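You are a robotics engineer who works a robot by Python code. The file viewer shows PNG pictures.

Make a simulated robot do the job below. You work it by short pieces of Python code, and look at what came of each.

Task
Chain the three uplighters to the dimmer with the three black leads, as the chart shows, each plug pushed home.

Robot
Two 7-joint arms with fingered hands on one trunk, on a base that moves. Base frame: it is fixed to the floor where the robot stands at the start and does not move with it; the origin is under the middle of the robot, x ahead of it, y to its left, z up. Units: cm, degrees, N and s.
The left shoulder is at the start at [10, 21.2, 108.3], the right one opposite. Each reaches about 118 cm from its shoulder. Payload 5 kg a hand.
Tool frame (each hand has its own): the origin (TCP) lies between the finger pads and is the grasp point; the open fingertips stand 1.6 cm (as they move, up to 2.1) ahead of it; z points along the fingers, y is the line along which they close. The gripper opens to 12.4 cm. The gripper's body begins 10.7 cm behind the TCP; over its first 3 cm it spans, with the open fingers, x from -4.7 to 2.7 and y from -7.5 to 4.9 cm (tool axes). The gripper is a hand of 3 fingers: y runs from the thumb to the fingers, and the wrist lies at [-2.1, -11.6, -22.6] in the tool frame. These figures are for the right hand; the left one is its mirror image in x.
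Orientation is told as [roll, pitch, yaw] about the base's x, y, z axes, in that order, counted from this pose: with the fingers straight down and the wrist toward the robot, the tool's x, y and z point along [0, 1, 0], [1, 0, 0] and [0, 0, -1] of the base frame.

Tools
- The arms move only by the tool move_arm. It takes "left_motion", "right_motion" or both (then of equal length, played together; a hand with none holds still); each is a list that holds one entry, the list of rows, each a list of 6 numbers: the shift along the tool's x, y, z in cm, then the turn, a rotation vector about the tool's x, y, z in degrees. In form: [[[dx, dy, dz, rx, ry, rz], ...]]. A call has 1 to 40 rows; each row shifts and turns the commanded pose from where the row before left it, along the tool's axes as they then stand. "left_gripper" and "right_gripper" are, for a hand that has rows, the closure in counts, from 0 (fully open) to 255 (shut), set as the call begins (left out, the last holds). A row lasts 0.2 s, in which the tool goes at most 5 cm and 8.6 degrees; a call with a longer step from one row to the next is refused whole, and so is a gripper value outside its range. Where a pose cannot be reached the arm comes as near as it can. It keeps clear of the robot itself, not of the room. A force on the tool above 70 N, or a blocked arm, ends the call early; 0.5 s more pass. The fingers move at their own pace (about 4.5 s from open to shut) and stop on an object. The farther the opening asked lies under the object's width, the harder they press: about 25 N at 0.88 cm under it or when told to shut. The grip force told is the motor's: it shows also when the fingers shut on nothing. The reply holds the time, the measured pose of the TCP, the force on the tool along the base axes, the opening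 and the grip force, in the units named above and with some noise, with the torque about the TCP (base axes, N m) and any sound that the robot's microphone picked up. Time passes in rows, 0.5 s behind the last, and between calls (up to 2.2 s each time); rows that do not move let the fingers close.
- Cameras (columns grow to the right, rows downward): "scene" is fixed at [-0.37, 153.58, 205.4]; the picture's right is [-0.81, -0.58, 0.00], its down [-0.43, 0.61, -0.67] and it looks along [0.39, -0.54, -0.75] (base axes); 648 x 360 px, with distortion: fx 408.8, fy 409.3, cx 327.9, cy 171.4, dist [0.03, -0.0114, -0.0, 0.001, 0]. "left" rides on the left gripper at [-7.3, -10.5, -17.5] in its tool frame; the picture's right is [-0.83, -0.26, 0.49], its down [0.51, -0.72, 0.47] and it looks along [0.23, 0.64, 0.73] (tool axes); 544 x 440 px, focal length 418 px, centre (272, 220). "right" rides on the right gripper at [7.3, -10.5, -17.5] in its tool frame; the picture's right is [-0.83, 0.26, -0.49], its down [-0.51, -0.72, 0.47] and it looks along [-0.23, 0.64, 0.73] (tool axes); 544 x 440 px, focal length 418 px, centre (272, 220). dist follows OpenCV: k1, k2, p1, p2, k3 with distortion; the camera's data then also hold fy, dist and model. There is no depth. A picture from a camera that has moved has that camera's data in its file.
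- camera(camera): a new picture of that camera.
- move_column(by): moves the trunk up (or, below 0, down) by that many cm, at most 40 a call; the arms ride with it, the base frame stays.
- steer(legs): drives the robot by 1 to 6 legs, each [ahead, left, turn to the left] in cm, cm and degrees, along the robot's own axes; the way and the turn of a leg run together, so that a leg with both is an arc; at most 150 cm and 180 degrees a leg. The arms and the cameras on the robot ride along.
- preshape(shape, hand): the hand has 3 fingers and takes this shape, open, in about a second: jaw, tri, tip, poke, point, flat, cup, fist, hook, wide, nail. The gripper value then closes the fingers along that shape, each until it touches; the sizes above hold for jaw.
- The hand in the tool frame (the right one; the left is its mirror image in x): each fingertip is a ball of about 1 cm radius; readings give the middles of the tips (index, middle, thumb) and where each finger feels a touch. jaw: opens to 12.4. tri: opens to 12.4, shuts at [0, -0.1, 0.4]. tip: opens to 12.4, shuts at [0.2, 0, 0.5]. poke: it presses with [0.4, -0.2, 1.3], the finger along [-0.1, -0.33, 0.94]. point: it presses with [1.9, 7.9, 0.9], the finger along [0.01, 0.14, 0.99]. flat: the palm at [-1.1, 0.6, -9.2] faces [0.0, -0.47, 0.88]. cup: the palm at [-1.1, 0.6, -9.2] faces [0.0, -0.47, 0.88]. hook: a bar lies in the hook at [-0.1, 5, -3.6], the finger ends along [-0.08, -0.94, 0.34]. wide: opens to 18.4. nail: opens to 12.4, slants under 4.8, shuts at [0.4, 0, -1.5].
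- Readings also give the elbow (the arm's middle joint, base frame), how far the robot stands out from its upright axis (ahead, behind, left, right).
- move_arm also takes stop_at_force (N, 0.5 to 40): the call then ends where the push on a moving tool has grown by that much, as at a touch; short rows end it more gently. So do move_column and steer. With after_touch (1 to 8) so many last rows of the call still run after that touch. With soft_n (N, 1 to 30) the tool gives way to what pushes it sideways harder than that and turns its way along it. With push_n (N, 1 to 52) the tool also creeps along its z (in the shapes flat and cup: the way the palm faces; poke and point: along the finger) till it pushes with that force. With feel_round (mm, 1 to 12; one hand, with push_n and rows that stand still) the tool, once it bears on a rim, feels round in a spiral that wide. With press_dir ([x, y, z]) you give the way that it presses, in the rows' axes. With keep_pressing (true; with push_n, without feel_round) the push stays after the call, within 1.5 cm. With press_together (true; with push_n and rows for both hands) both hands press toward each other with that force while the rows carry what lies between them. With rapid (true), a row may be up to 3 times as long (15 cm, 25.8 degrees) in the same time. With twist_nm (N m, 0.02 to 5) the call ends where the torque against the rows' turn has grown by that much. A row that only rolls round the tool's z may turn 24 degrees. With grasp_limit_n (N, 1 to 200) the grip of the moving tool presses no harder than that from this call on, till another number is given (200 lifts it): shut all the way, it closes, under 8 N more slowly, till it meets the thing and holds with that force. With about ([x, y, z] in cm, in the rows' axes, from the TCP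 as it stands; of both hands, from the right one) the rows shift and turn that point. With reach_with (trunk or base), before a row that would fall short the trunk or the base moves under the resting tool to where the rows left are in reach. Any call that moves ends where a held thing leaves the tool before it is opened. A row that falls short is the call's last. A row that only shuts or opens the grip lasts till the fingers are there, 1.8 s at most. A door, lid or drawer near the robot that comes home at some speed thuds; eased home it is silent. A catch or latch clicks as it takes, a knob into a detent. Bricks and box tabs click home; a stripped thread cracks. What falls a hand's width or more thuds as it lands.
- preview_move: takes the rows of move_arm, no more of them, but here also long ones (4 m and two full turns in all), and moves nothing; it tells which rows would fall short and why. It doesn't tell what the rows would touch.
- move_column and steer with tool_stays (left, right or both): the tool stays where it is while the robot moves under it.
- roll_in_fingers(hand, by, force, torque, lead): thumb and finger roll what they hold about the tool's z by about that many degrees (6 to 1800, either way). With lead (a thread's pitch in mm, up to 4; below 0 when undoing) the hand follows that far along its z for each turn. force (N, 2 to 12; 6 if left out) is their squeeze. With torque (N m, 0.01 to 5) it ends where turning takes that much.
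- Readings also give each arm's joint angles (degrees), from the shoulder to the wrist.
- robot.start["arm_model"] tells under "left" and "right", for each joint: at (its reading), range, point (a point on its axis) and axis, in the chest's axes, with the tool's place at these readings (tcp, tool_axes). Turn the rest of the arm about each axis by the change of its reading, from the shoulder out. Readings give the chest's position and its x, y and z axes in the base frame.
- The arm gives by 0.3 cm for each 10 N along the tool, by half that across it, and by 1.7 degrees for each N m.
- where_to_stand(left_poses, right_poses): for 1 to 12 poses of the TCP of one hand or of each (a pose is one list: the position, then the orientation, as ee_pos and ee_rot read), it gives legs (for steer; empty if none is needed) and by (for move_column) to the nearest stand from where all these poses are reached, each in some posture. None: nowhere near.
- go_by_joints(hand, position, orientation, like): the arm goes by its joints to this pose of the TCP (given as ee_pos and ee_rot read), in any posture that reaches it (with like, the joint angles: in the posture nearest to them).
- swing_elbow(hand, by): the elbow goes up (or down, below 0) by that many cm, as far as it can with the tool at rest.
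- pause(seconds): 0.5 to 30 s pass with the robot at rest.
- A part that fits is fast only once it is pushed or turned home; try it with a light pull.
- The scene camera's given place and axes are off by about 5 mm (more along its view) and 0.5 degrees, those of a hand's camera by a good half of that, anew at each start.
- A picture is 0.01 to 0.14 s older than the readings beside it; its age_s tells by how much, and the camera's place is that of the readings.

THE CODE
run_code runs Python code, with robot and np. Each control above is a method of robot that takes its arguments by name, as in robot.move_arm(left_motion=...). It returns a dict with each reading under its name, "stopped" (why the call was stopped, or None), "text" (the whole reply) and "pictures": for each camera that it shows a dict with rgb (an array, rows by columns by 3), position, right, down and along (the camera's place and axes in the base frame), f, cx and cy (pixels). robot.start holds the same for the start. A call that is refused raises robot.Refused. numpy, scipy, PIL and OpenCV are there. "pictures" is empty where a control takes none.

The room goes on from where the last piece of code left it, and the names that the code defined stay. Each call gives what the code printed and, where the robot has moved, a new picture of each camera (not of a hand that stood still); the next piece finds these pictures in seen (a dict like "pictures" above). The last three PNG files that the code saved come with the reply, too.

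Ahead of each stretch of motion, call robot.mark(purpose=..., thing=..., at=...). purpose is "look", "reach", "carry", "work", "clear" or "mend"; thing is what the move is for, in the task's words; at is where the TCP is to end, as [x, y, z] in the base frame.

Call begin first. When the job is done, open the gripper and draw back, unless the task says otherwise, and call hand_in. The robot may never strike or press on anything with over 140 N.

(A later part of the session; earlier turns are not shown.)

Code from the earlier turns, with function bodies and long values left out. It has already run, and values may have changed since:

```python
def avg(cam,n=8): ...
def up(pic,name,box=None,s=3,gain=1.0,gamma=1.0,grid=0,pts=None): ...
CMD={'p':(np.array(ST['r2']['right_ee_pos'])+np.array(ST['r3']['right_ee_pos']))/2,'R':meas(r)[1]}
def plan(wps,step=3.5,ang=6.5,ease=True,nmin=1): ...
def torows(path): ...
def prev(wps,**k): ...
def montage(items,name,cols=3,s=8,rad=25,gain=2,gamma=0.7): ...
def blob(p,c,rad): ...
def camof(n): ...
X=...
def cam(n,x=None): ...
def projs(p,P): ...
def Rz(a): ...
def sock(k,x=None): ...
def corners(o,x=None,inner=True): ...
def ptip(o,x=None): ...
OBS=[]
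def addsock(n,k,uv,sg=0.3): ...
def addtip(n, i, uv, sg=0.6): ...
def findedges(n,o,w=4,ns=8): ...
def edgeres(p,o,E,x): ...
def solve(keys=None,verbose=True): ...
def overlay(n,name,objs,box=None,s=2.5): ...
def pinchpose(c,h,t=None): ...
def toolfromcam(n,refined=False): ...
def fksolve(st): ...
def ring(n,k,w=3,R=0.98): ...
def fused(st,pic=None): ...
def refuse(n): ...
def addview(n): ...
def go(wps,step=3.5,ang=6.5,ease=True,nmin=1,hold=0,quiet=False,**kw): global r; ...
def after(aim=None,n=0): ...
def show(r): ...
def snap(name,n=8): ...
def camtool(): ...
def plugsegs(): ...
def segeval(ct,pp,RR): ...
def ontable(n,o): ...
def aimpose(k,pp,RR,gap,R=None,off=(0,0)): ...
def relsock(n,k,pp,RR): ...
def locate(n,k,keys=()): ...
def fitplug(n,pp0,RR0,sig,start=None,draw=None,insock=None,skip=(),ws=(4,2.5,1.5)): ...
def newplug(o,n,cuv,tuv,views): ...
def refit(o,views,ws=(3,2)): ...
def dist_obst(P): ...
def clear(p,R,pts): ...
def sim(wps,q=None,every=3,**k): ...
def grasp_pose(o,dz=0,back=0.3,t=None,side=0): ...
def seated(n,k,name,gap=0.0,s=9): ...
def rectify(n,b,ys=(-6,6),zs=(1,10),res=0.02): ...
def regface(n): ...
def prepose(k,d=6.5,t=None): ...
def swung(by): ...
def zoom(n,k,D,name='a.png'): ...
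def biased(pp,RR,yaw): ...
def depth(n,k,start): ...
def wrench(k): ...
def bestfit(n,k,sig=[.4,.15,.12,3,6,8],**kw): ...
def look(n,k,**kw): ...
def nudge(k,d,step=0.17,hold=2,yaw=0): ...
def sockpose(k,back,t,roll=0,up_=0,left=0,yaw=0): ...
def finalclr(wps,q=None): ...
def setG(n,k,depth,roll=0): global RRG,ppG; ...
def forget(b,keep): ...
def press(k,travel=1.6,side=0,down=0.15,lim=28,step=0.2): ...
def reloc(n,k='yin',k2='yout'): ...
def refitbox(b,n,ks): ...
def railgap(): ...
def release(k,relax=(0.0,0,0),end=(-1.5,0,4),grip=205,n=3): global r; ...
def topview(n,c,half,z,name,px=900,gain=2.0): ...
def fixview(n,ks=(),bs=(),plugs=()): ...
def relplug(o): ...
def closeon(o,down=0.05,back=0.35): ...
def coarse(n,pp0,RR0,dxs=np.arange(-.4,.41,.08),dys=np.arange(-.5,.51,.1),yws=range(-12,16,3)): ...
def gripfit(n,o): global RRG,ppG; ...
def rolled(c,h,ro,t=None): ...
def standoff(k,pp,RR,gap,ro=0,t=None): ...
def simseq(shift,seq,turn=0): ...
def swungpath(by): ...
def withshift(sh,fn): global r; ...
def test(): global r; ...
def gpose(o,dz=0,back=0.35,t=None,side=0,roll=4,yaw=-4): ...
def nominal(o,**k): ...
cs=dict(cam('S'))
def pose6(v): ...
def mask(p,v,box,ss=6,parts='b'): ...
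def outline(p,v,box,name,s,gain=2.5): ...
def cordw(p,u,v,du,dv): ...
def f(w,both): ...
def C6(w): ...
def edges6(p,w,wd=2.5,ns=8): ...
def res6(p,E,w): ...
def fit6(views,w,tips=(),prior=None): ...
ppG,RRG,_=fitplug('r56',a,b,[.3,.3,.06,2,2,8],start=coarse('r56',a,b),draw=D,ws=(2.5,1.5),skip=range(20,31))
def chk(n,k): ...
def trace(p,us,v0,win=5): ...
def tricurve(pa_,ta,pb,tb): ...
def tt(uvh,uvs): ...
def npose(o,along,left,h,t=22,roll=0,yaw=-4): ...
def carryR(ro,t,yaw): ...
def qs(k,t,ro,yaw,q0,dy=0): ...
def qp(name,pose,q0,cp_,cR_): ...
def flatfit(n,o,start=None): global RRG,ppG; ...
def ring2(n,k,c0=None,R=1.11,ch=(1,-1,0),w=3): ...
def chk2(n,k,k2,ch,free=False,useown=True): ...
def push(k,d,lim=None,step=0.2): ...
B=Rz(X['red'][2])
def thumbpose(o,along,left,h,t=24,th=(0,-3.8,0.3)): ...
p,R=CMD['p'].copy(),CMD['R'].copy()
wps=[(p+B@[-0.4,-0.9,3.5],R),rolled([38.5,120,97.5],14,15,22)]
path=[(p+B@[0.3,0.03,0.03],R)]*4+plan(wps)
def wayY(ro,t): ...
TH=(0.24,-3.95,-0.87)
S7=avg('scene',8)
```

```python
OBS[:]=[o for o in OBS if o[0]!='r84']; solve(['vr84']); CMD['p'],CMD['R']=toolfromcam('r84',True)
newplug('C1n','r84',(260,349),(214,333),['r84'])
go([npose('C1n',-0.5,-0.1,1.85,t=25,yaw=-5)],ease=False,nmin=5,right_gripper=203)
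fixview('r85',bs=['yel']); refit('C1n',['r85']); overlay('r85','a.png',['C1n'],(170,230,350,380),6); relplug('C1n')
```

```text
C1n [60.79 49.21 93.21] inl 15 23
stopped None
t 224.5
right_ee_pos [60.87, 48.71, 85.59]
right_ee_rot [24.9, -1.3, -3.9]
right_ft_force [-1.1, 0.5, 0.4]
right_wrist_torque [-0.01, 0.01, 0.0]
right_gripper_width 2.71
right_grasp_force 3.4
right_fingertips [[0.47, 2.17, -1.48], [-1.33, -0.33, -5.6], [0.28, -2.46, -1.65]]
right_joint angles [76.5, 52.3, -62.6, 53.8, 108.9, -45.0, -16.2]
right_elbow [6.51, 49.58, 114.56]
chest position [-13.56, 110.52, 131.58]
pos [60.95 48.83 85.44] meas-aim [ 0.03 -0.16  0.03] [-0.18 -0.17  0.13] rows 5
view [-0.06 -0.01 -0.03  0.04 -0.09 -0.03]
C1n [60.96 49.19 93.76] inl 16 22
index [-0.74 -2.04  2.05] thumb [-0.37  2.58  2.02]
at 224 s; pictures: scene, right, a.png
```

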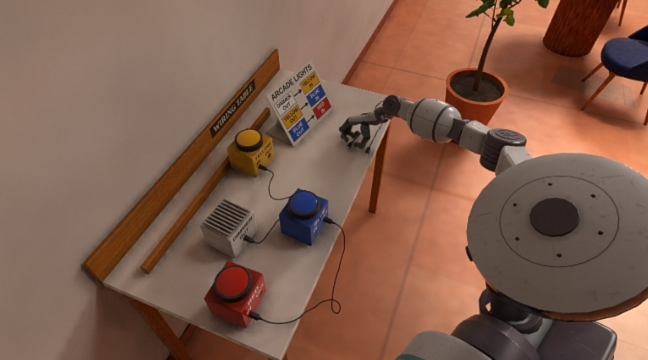

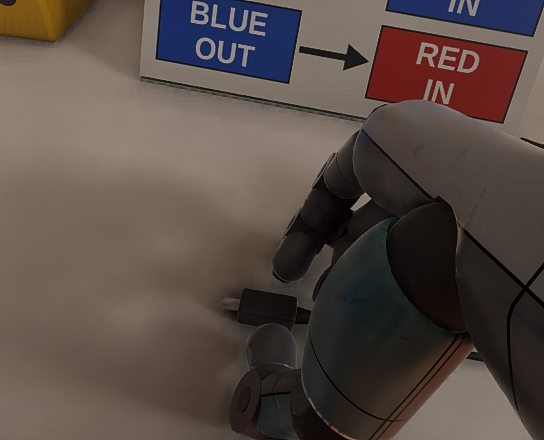

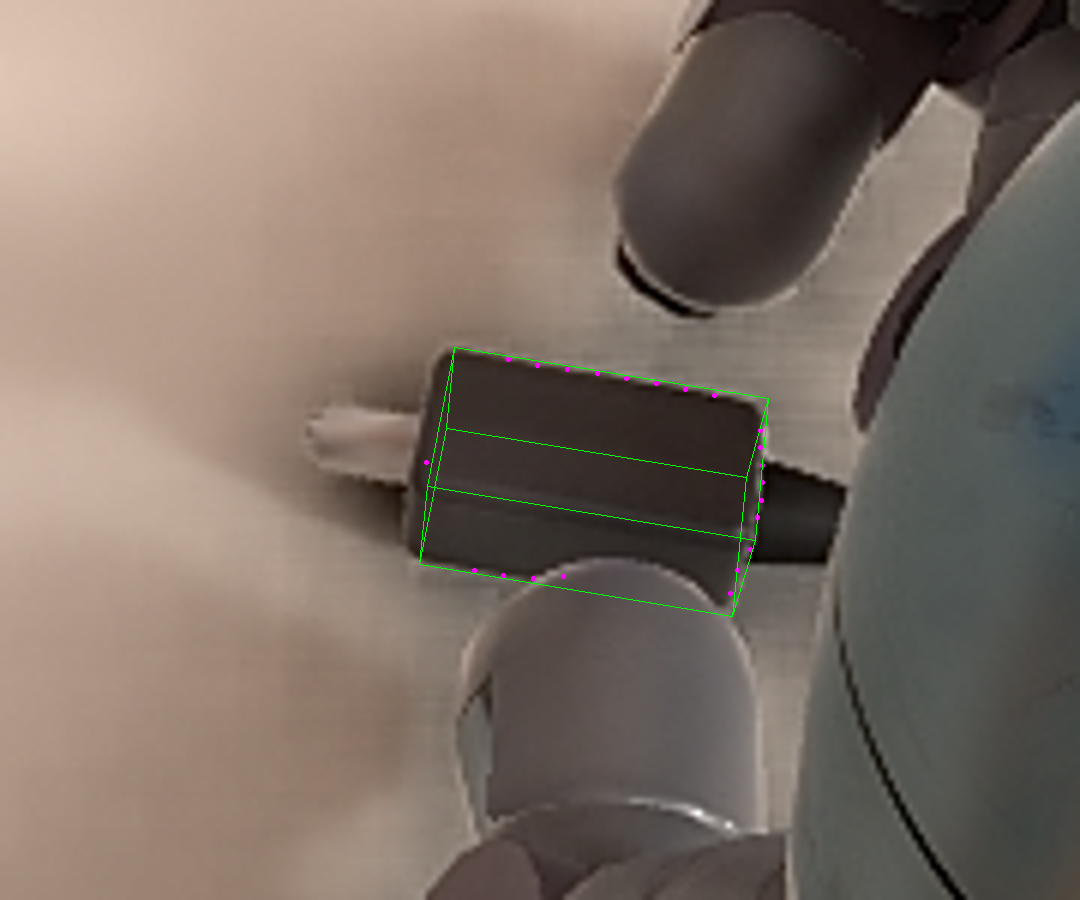

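```python
go([npose('C1n',-0.5,-0.2,0.75,t=25,yaw=-5)],step=0.2,ease=False,stop_at_force=1.8); relplug('C1n')
p0,R0=CMD['p'].copy(),CMD['R'].copy()
r=robot.move_arm(right_motion=[[[0]*6]*3],right_gripper=255,grasp_limit_n=8); after((p0,R0),3)
snap('r86'); CMD['p'],CMD['R']=toolfromcam('r86',True); relplug('C1n'); flatfit('r86','C1n')
w1=standoff('yout',ppG,RRG,1.5,14,25)
wps=[npose('C1n',0.3,-0.4,3.5,t=25,yaw=-5),rolled([66.5,60.5,91.5],58,5,25),rolled([72.5,71.5,90.5],18,12,25),w1]
sim(wps); prev(wps+[standoff('yout',ppG,RRG,-1.8,14,25)])
```

```text
stopped stopped in row 6 (right hand): the force on the tool changed by as much as was asked; the commanded pose now lies on the row's line, as far along as the tool got
t 226.1
right_ee_pos [61.04, 48.95, 84.66]
right_ee_rot [24.8, -1.3, -3.8]
right_ft_force [-0.3, 0.1, 0.6]
right_wrist_torque [0.02, 0.01, -0.01]
right_gripper_width 2.53
right_grasp_force 0.0
right_fingertips [[0.49, 2.17, -1.41], [-1.33, -0.33, -5.6], [0.26, -2.39, -1.61]]
right_joint angles [76.0, 51.4, -62.0, 52.5, 109.1, -45.0, -17.4]
right_elbow [6.91, 50.38, 114.05]
chest position [-13.52, 110.52, 131.57]
stopped in row 6 (right hand) the force on the tool changed by as much as was asked; the commanded pose now lies on the row's line, as far along as the tool got
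pos [61.17 48.93 84.59] meas-aim [-0.02 -0.05  0.29] [-0.2  -0.23 -0.3 ] rows 6
index [-0.7  -2.29  1.12] thumb [-0.39  2.27  1.1 ]
stopped None
t 228.1
right_ee_pos [61.03, 48.96, 84.66]
right_ee_rot [25.3, -1.0, -3.9]
right_ft_force [-0.9, -0.2, -0.2]
right_mean force [0.03, 0.07, 0.12]
right_wrist_torque [0.01, 0.01, -0.01]
right_gripper_width 0.82
right_grasp_force 8.0
right_fingertips [[0.58, 1.26, -1.39], [-1.31, -0.35, -6.72], [0.32, -1.62, -1.72]]
right_touch [[0.54, 0.56, -1.4], None, [0.45, -0.92, -1.59]]
right_joint angles [76.1, 51.2, -61.9, 52.0, 109.4, -45.5, -17.5]
right_elbow [6.82, 50.23, 114.45]
chest position [-13.51, 110.52, 131.58]
pos [61.14 48.98 84.62] meas-aim [-0.03  0.05  0.03] [ 0.49  0.27 -0.06] rows 3
index [-0.45 -1.38  1.14] thumb [-0.44  1.53  1.28]
r86 d [ 0.16  0.05 -0.    0.05  0.25  1.33] sd [0.01 0.02 0.03 1.99 0.91 0.71] rms 0.31 16 tip(tool) [ 2.76 -0.6   0.15]
[ 0.76 -0.25 -0.8 ] [ 0.05  0.25 95.1 ] [60.9  49.34 85.67]
0 [61. 49. 86.] [ 77.  52. -62.  54. 109. -46. -16.] e0.0 elb [  7.  50. 115.] clr 7.1 hand table | fing 11.3 3 chart
3 [63. 54. 89.] [ 81.  55. -70.  69.  87. -38.  23.] e0.0 elb [  6.  48. 117.] clr 10.5 hand table | fing 9.6 3 chart
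6 [67. 61. 90.] [ 83.  51. -72.  77.  57. -46.  69.] e0.0 elb [  9.  50. 117.] clr 11.4 hand table | fing 7.0 3 chart
9 [69. 67. 90.] [ 83.  44. -71.  78.  43. -60.  97.] e0.0 elb [ 13.  54. 115.] clr 10.9 hand chart | fing 5.8 3 chart
12 [73. 72. 89.] [ 84.  35. -71.  73.  37. -73. 116.] e0.0 elb [ 18.  59. 114.] clr 9.6 hand chart | fing 4.8 3 chart
15 [77. 75. 88.] [ 86.  23. -70.  58.  34. -80. 128.] e0.0 elb [ 24.  68. 114.] clr 6.1 hand yel | fing 3.8 2 yel
16 [78. 75. 88.] [ 87.  21. -70.  55.  34. -81. 129.] e0.0 elb [ 25.  69. 114.] clr 5.3 hand yel | fing 2.9 2 yel
18 every row is in reach
right fingertips at the last pose, as now bent (base frame): [[80.8, 73.9, 89.0], [77.0, 74.8, 93.4], [80.5, 76.7, 89.8]]
at 228 s; pictures: scene, right, b.png
```

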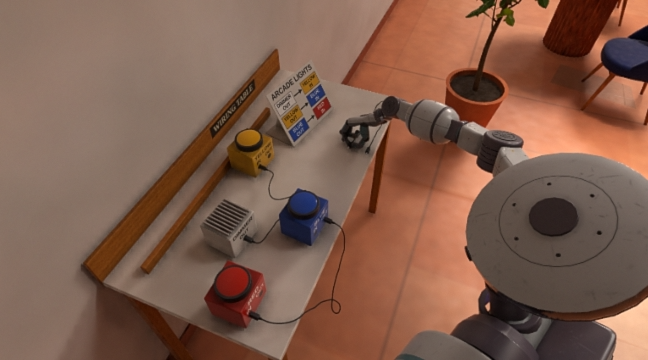

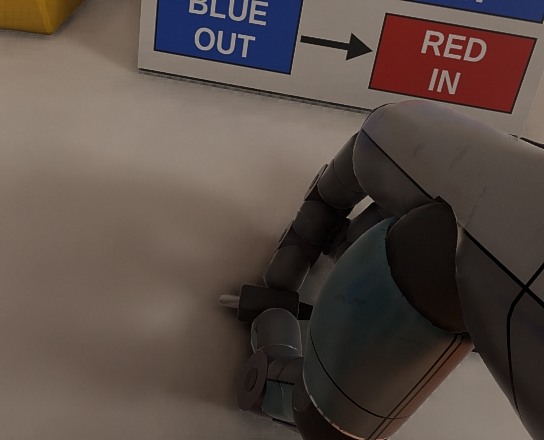

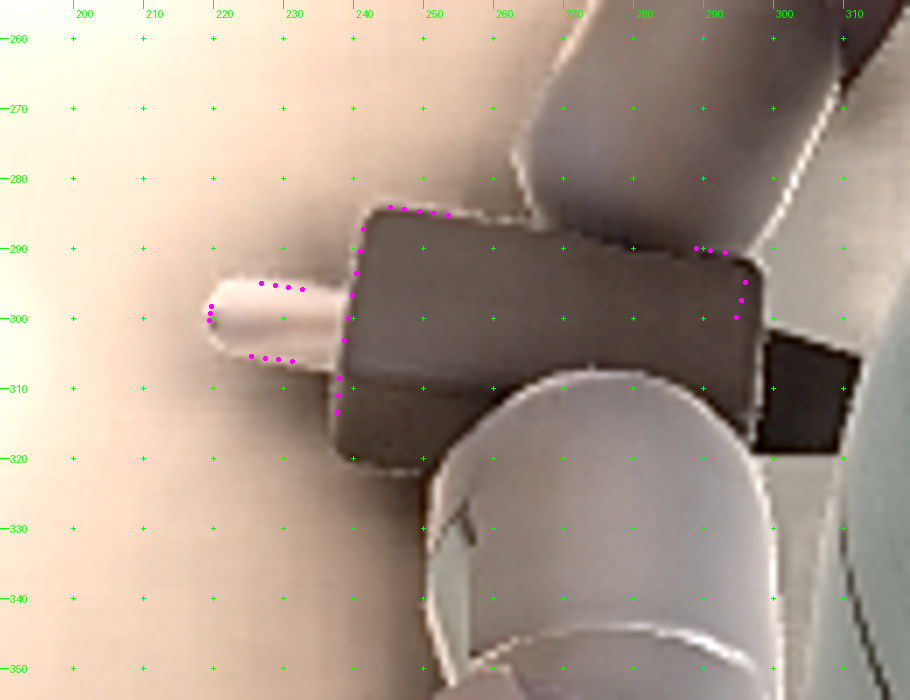

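```python
robot.mark(purpose='carry',thing='plug of the third black lead to the yellow OUT',at=[float(x) for x in w1[0]])
go(wps,step=3.0)
pp,RR=ppG,RRG
chk2('r87','yout',None,(1,.3,-1.3))
overlay('r87','b.png',['yel'],None,2)
```

```text
stopped None
t 232.0
right_ee_pos [77.69, 75.07, 87.91]
right_ee_rot [23.4, 12.4, -92.6]
right_ft_force [-0.3, 0.1, -0.9]
right_wrist_torque [0.01, 0.0, 0.03]
right_gripper_width 0.8
right_grasp_force 8.1
right_fingertips [[0.58, 1.26, -1.39], [-1.31, -0.29, -7.11], [0.32, -1.62, -1.72]]
right_touch [[0.57, 0.56, -1.4], None, [0.41, -0.9, -1.61]]
right_joint angles [88.8, 21.3, -74.4, 54.5, 37.4, -79.4, 130.0]
right_elbow [25.43, 68.59, 114.92]
chest position [-13.53, 110.51, 131.6]
pos [77.72 74.99 87.92] meas-aim [ 0.12 -0.13  0.06] [-0.39 -0.08  0.15] rows 17
r87 yout [190.84 296.08] vs model [-0.1 -2.4]
[-0.01  0.08 -0.01 -0.06  0.01 -0.01]
tip rel socket (in,left,up) [-1.41 -0.03  0.03] yaw,pitch [0.17 0.02]
F [-0.29  0.13 -0.9 ] M about socket [ 0.01 -0.03  0.02] pinch rel [-4.31 -0.32  0.37]
at 232 s; pictures: scene, right, a.png, b.png
```

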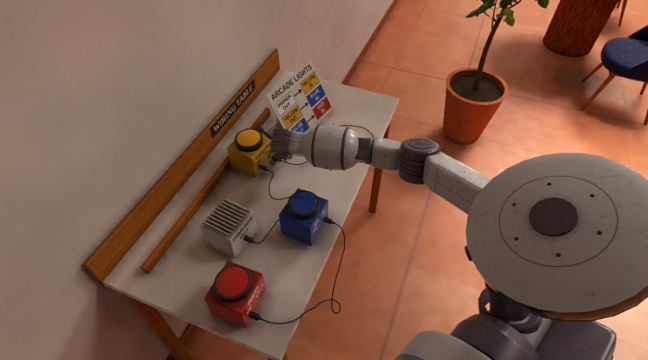

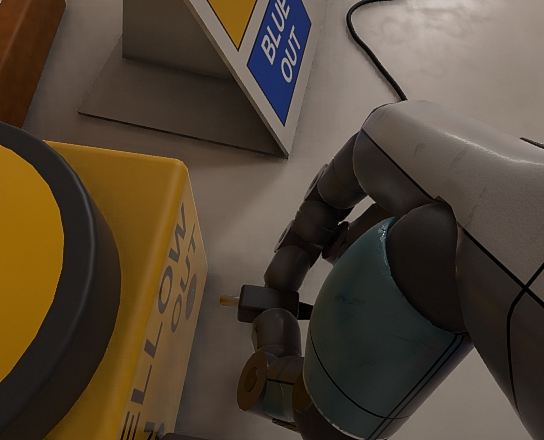

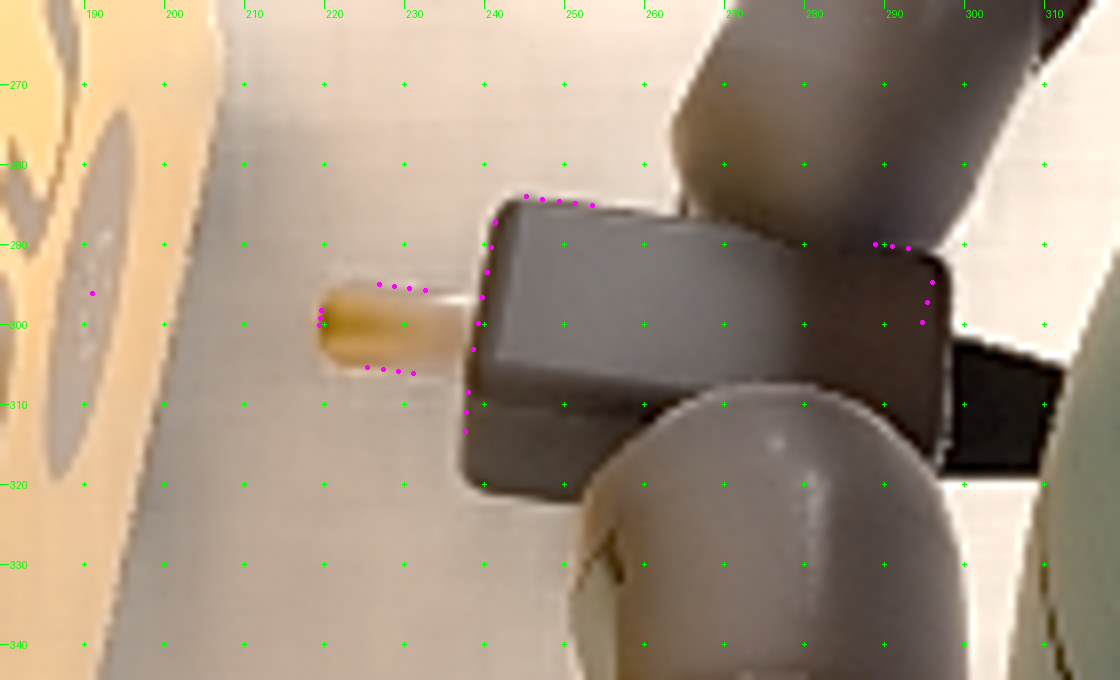

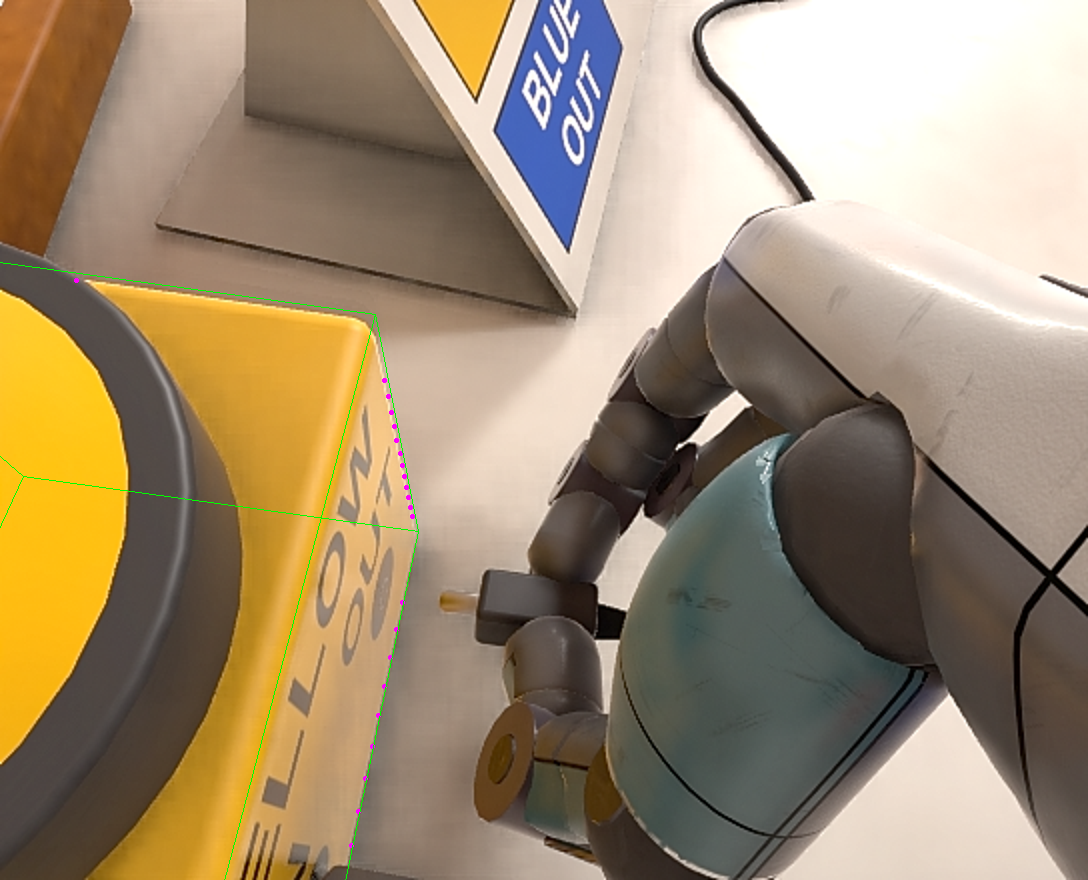

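```python
pp=ppG+RRG@[0,0.03,0]
robot.mark(purpose='work',thing='push the plug into the yellow OUT',at=[float(x) for x in aimpose('yout',pp,RR,-0.8)[0]])
go([aimpose('yout',pp,RR,-0.05)],step=0.3,ease=False)
chk2('r88','yout',None,(1,.3,-1.3))
```

```text
stopped None
t 233.4
right_ee_pos [79.1, 75.19, 87.8]
right_ee_rot [23.4, 12.6, -92.8]
right_ft_force [0.6, -1.2, 0.1]
right_wrist_torque [-0.03, -0.02, 0.0]
right_gripper_width 0.8
right_grasp_force 7.7
right_fingertips [[0.58, 1.26, -1.39], [-1.31, -0.29, -7.11], [0.32, -1.62, -1.72]]
right_touch [[0.49, 0.55, -1.47], None, [0.38, -0.89, -1.6]]
right_joint angles [89.4, 18.7, -74.1, 49.7, 37.4, -78.0, 128.6]
right_elbow [26.42, 70.3, 115.67]
chest position [-13.53, 110.54, 131.61]
pos [79.12 75.29 87.79] meas-aim [-0.02  0.03 -0.06] [ 0.1   0.01 -0.07] rows 5
r88 yout [220.22 298.48] vs model [-0.7 -0.7]
[ 0.01  0.04  0.04 -0.    0.02 -0.01]
tip rel socket (in,left,up) [ 0.01  0.04 -0.12] yaw,pitch [-0.07 -0.01]
F [ 0.46 -1.26  0.1 ] M about socket [-0.05 -0.02  0.03] pinch rel [-2.89 -0.26  0.22]
at 233 s; pictures: scene, right, a.png
```

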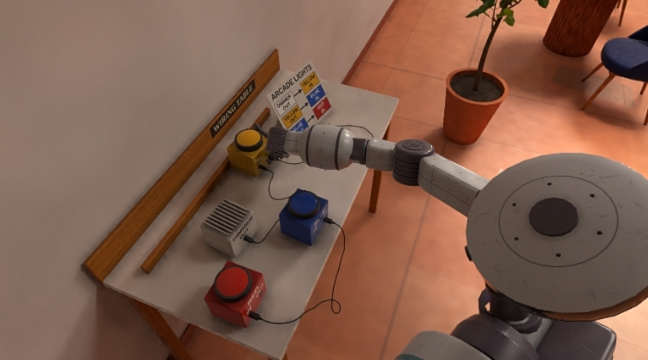

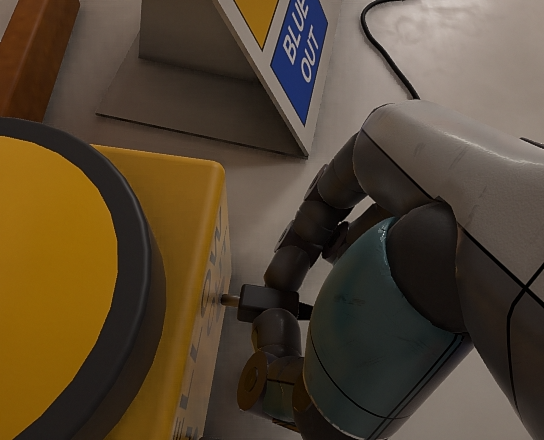

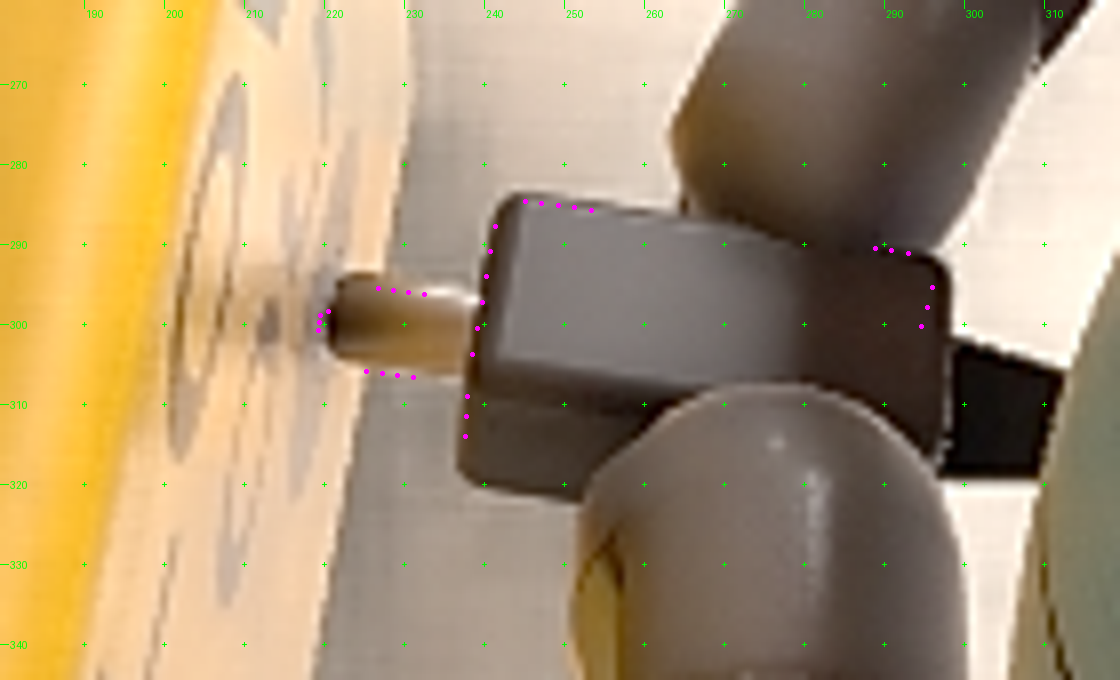

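```python
push('yout',[0.95,0.03,0.05],12)
chk2('r89','yout',None,(1,.3,-1.3),useown=False)
```

```text
stopped None
t 234.8
right_ee_pos [79.61, 75.34, 88.05]
right_ee_rot [23.4, 12.5, -93.0]
right_ft_force [-9.1, -1.6, 0.9]
right_mean force [-8.59, -1.4, 0.54]
right_wrist_torque [0.0, -0.14, -0.06]
right_gripper_width 0.69
right_grasp_force 11.8
right_fingertips [[0.58, 1.26, -1.39], [-1.31, -0.29, -7.11], [0.13, -1.65, -1.65]]
right_touch [[0.35, 0.47, -1.23], None, [0.33, -0.9, -1.37]]
right_joint angles [89.8, 17.6, -73.9, 47.5, 37.3, -77.4, 127.9]
right_elbow [26.56, 71.61, 115.62]
chest position [-13.65, 110.52, 131.57]
pos [79.69 75.28 88.01] meas-aim [-0.35 -0.16  0.22] [-0.06 -0.09 -0.17] rows 7
F [-8.69 -0.43  0.54] M about socket [-0.02 -0.05 -0.05] pinch rel [-2.31 -0.35  0.49]
[-0.02  0.04  0.   -0.02 -0.    0.  ]
tip rel socket (in,left,up) [ 0.6  -0.01  0.13] yaw,pitch [-0.25  0.07]
F [-8.69 -0.43  0.54] M about socket [-0.02 -0.05 -0.05] pinch rel [-2.3  -0.31  0.47]
at 235 s; pictures: scene, right, a.png
```

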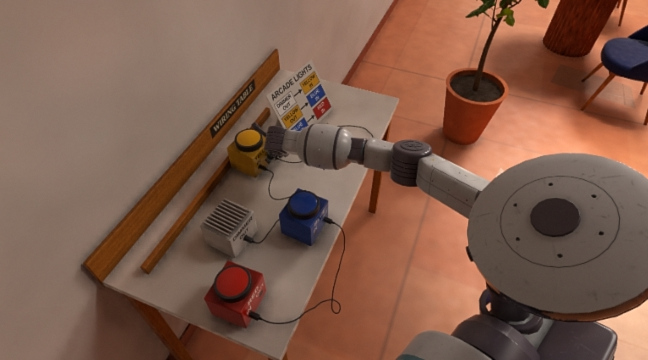

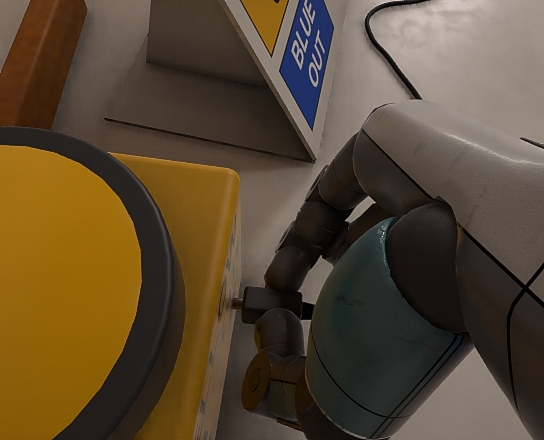

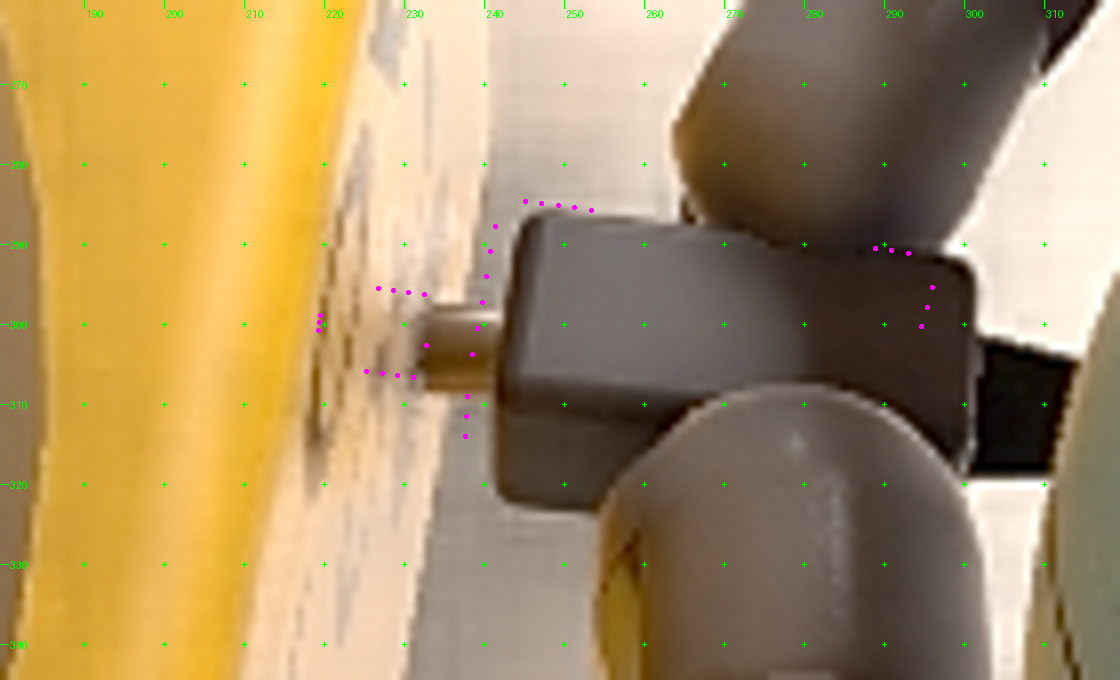

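```python
push('yout',[0.78,0.15,-0.22],14)
chk2('r90','yout',None,(1,.3,-1.3),useown=False)
```

```text
stopped None
t 236.3
right_ee_pos [80.29, 75.34, 87.81]
right_ee_rot [23.6, 12.5, -93.0]
right_ft_force [-14.2, -1.6, 3.2]
right_mean force [-13.63, -1.31, 2.55]
right_wrist_torque [0.06, -0.18, 0.01]
right_gripper_width 0.81
right_grasp_force 13.9
right_fingertips [[0.53, 1.3, -1.37], [-1.31, -0.29, -7.11], [0.11, -1.64, -1.76]]
right_touch [[0.12, 0.46, -1.08], None, [0.2, -0.85, -1.18]]
right_joint angles [89.9, 16.3, -73.7, 45.0, 37.1, -76.3, 127.1]
right_elbow [27.31, 72.18, 115.78]
chest position [-13.98, 110.68, 131.67]
heard snap
pos [80.2 75.5 87.8] meas-aim [-0.26 -0.05  0.04] [-0.03 -0.16  0.02] rows 7
F [-13.69   0.22   2.55] M about socket [0.05 0.01 0.03] pinch rel [-1.79 -0.19  0.29]
[-0.03 -0.03  0.    0.02 -0.03  0.04]
tip rel socket (in,left,up) [ 1.17  0.09 -0.03] yaw,pitch [-0.25  0.27]
F [-13.69   0.22   2.55] M about socket [0.04 0.   0.02] pinch rel [-1.74 -0.21  0.3 ]
at 236 s; pictures: scene, right, a.png
```

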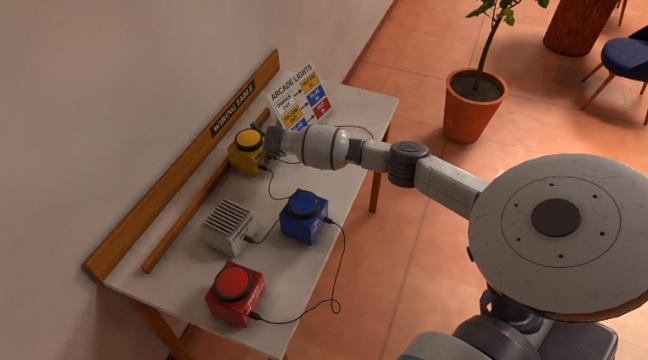

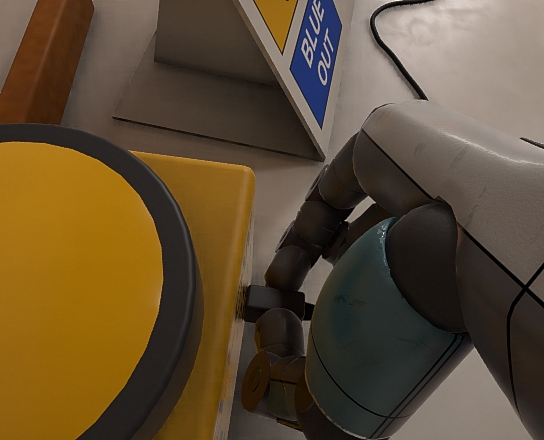

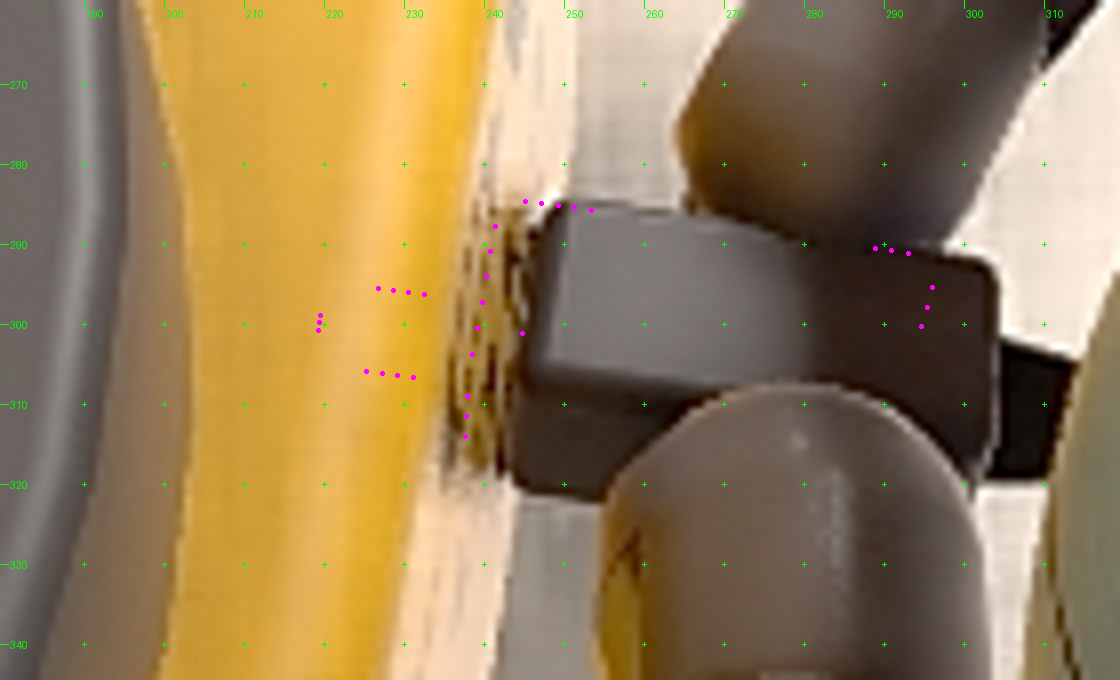

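```python
B=Rz(X['yel'][2]); robot.mark(purpose='work',thing='light pull on the plug in the yellow OUT',at=[float(x) for x in CMD['p']+B@[-1.0,0,0]])
push('yout',[-1.05,-0.02,0.15],step=0.3)
chk2('r91','yout',None,(1,.3,-1.3),useown=False)
```

```text
stopped None
t 237.6
right_ee_pos [79.73, 75.59, 87.88]
right_ee_rot [23.4, 12.4, -92.9]
right_ft_force [8.0, -1.3, 0.1]
right_mean force [7.1, -1.2, 0.93]
right_wrist_torque [0.04, 0.1, 0.07]
right_gripper_width 0.72
right_grasp_force 14.1
right_fingertips [[0.63, 1.24, -1.44], [-1.31, -0.29, -7.11], [0.42, -1.77, -1.56]]
right_touch [[0.26, 0.59, -1.2], None, [0.3, -0.91, -1.34]]
right_joint angles [89.6, 17.4, -73.5, 47.5, 37.0, -77.4, 127.7]
right_elbow [26.91, 71.56, 115.67]
chest position [-13.53, 110.57, 131.64]
pos [79.84 75.65 87.85] meas-aim [ 0.63  0.3  -0.11] [-0.03  0.27  0.22] rows 6
F [ 6.92 -1.98  0.93] M about socket [0.03 0.04 0.08] pinch rel [-2.12 -0.    0.34]
[-0.01  0.02  0.01 -0.01 -0.    0.02]
tip rel socket (in,left,up) [ 0.79  0.33 -0.02] yaw,pitch [-0.05  0.02]
F [ 6.92 -1.98  0.93] M about socket [0.03 0.04 0.08] pinch rel [-2.12  0.02  0.32]
at 238 s; pictures: scene, right, left, a.png
```

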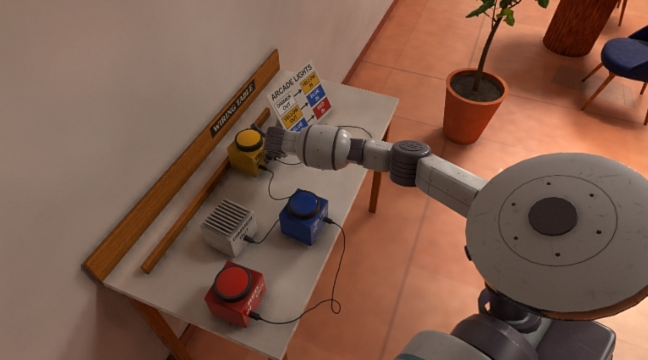

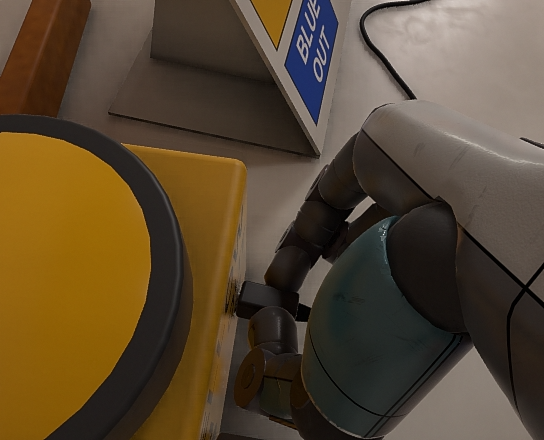

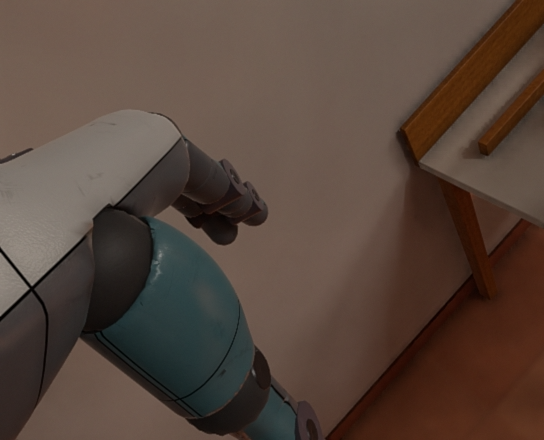

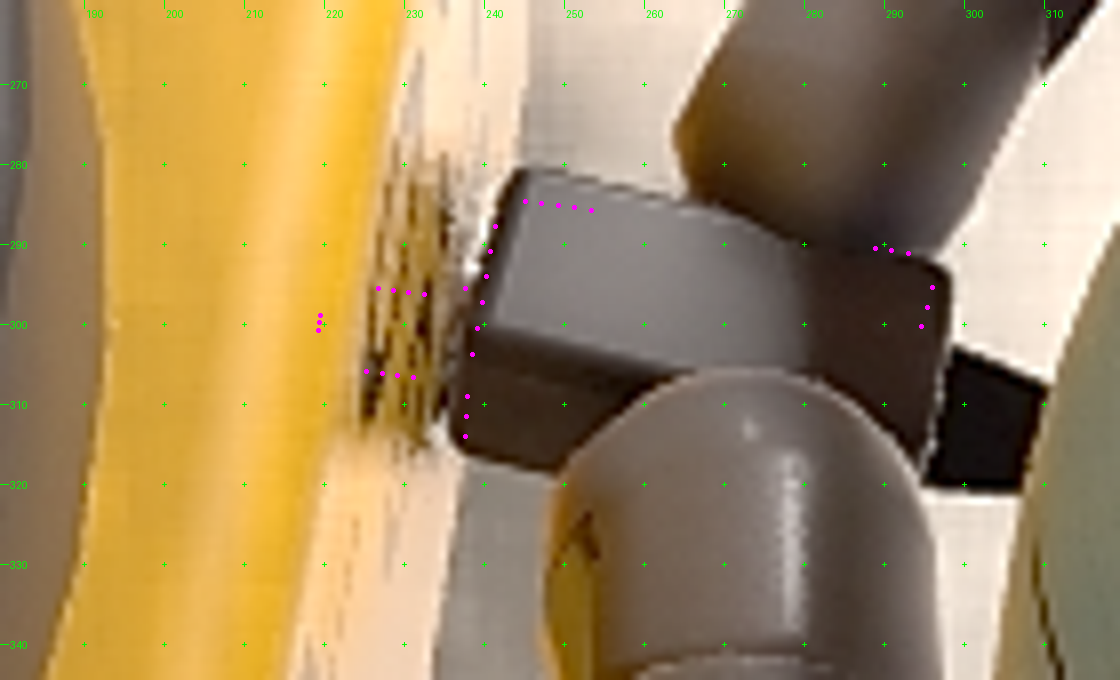

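```python
p,R=CMD['p'].copy(),CMD['R'].copy()
wps=[(p+B@[-0.3,-1.0,3.6],R),rolled([73,71,98],18,10,25),rolled([61,59,98],62,3,25)]
sim(wps)
robot.mark(purpose='clear',thing='plug in the yellow OUT',at=[float(x) for x in wps[-1][0]])
path=[(p+B@[0.4,-0.2,0.03],R)]*4+plan(wps)
r=robot.move_arm(right_motion=[torows(path)],right_gripper=200,grasp_limit_n=200); after(path[-1],len(path))
fixview('r92',bs=['yel']); seated('r92','yout','b.png',0.13)
S7=avg('scene',10); cs['rgb']=S7['rgb']; up(cs,'a.png',(240,90,410,220),6,1.5,0.85,10,projs(cs,corners('C2',inner=False)[0]))
```

```text
0 [80. 75. 89.] [ 90.  18. -73.  49.  37. -78. 128.] e0.0 elb [ 27.  71. 116.] clr 3.4 hand yel | fing 0.7 2 yel
3 [76. 73. 96.] [ 91.  31. -73.  68.  39. -80. 120.] e0.0 elb [ 22.  62. 118.] clr 8.0 hand chart | fing 2.9 3 chart
6 [69. 68. 97.] [ 89.  45. -74.  84.  42. -70. 106.] e0.0 elb [ 14.  53. 119.] clr 11.6 hand chart | fing 6.5 3 chart
9 [64. 63. 97.] [ 87.  56. -74.  89.  51. -54.  85.] e0.0 elb [  7.  48. 120.] clr 16.1 hand chart | fing 10.2 3 chart
12 [61. 59. 97.] [ 86.  61. -74.  88.  63. -45.  63.] e0.0 elb [  3.  46. 121.] clr 17.9 hand table | fing 12.5 3 chart
stopped None
t 241.4
right_ee_pos [60.63, 59.03, 96.8]
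right_ee_rot [24.9, 2.1, -30.3]
right_ft_force [0.0, -0.3, 0.0]
right_wrist_torque [0.02, 0.0, 0.0]
right_gripper_width 2.92
right_grasp_force 0.0
right_fingertips [[0.55, 2.42, -1.53], [-1.3, -0.51, -5.68], [0.31, -2.37, -1.57]]
right_joint angles [87.2, 61.7, -74.8, 88.0, 63.9, -45.1, 62.7]
right_elbow [2.54, 45.58, 121.47]
chest position [-13.59, 110.49, 131.53]
pos [60.71 59.04 96.74] meas-aim [-0.34 -0.24  0.19] [ 0.02  0.21 -0.05] rows 17
view [-0.07  0.04 -0.03 -0.05 -0.11 -0.06]
at 241 s; pictures: scene, right, b.png, a.png
```

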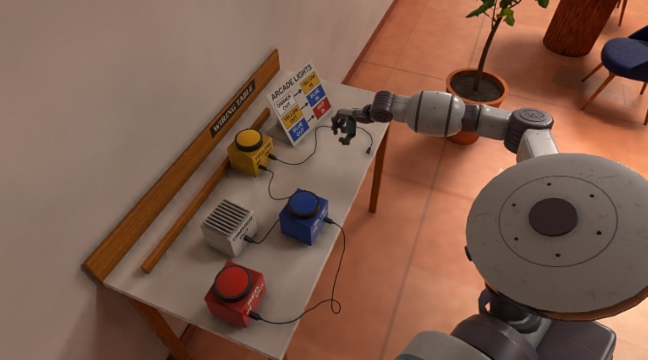

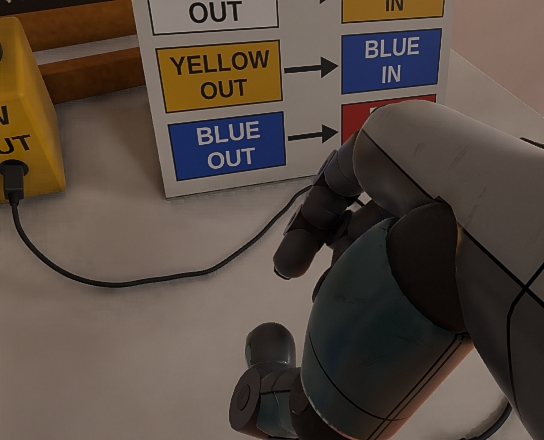

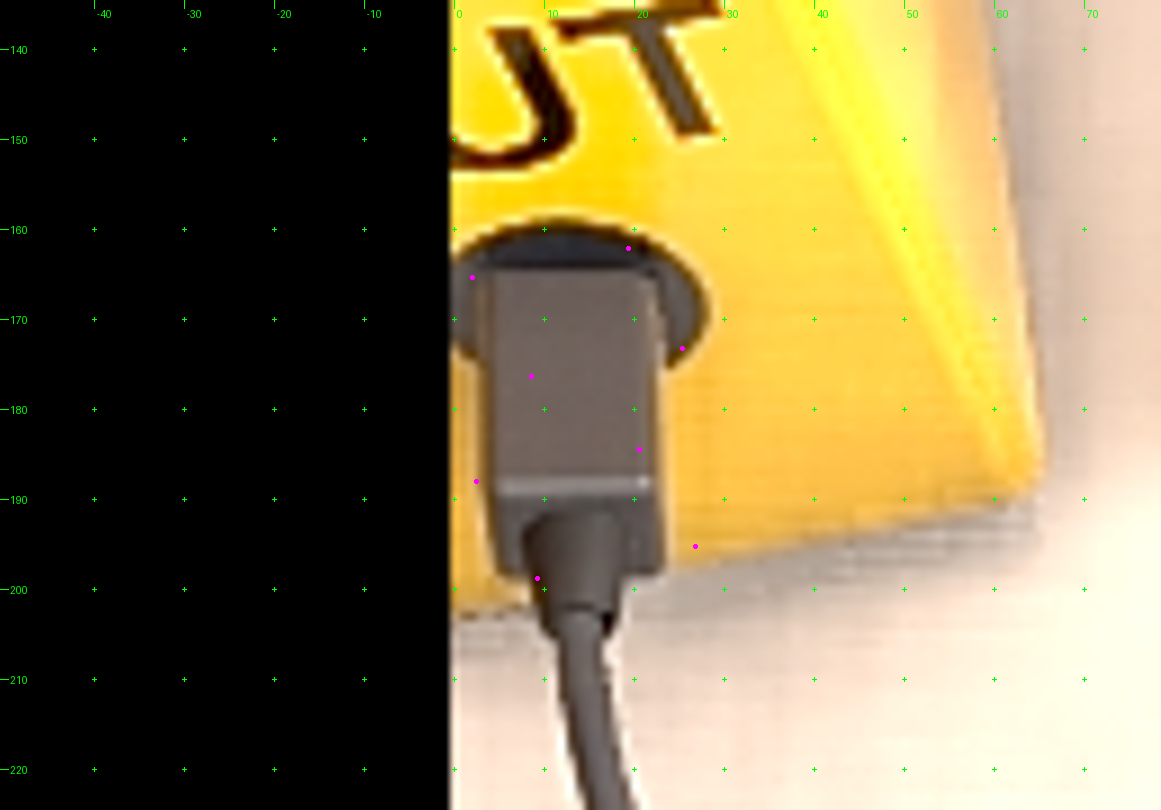

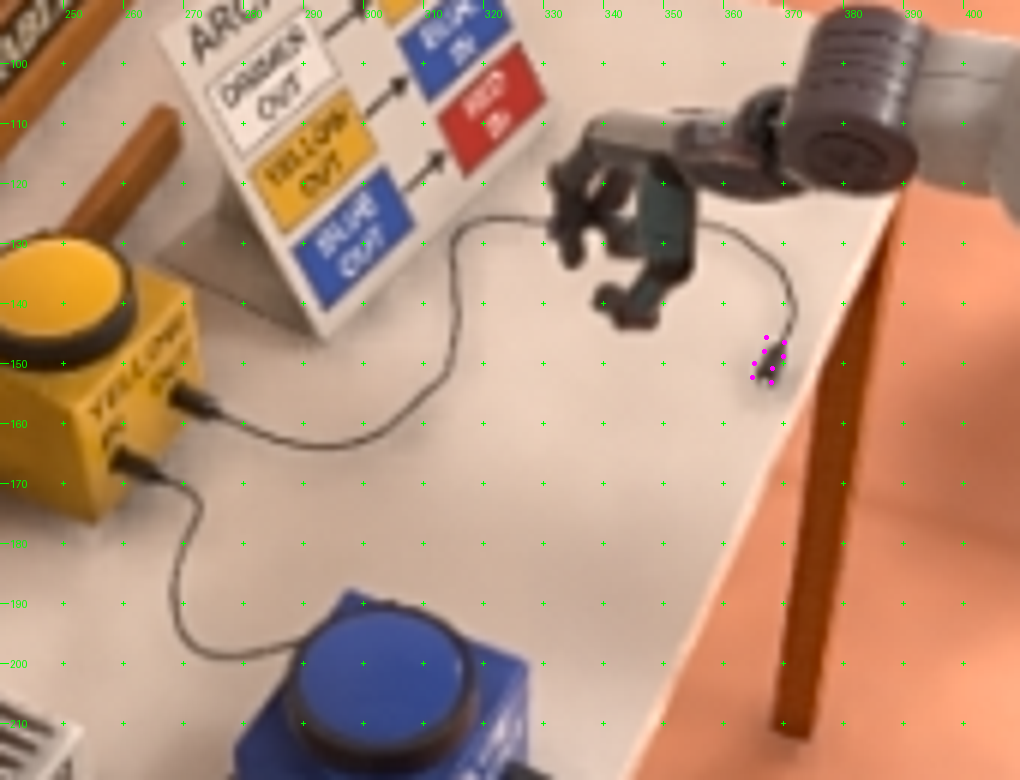

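```python
robot.mark(purpose='reach',thing='free plug of the third black lead',at=[float(x) for x in npose('C2',-.5,0,1.1)[0]])
go([rolled([55.5,50.5,92.5],90,0,25),npose('C2',-0.8,0.2,3.3,t=24,yaw=-4)],right_gripper=203)
snap('r93'); CMD['p'],CMD['R']=toolfromcam('r93',True); overlay('r93','a.png',['C2'],(170,230,350,380),6); relplug('C2')
```

```text
stopped None
t 243.6
right_ee_pos [53.46, 46.88, 86.65]
right_ee_rot [24.1, -1.2, 7.2]
right_ft_force [-0.6, 0.1, 0.5]
right_wrist_torque [0.0, 0.01, -0.03]
right_gripper_width 2.51
right_grasp_force 0.2
right_fingertips [[0.49, 2.29, -1.41], [-1.34, -0.46, -5.68], [0.35, -2.29, -1.68]]
right_joint angles [74.4, 59.5, -62.7, 59.2, 117.7, -51.7, -29.6]
right_elbow [1.71, 46.83, 116.22]
chest position [-13.58, 110.5, 131.58]
pos [53.38 46.82 86.66] meas-aim [ 0.22 -0.12 -0.19] [ 0.06 -0.1  -0.05] rows 9
index [-1.1  -2.22  3.18] thumb [-0.83  2.36  3.28]
at 244 s; pictures: scene, right, a.png
```

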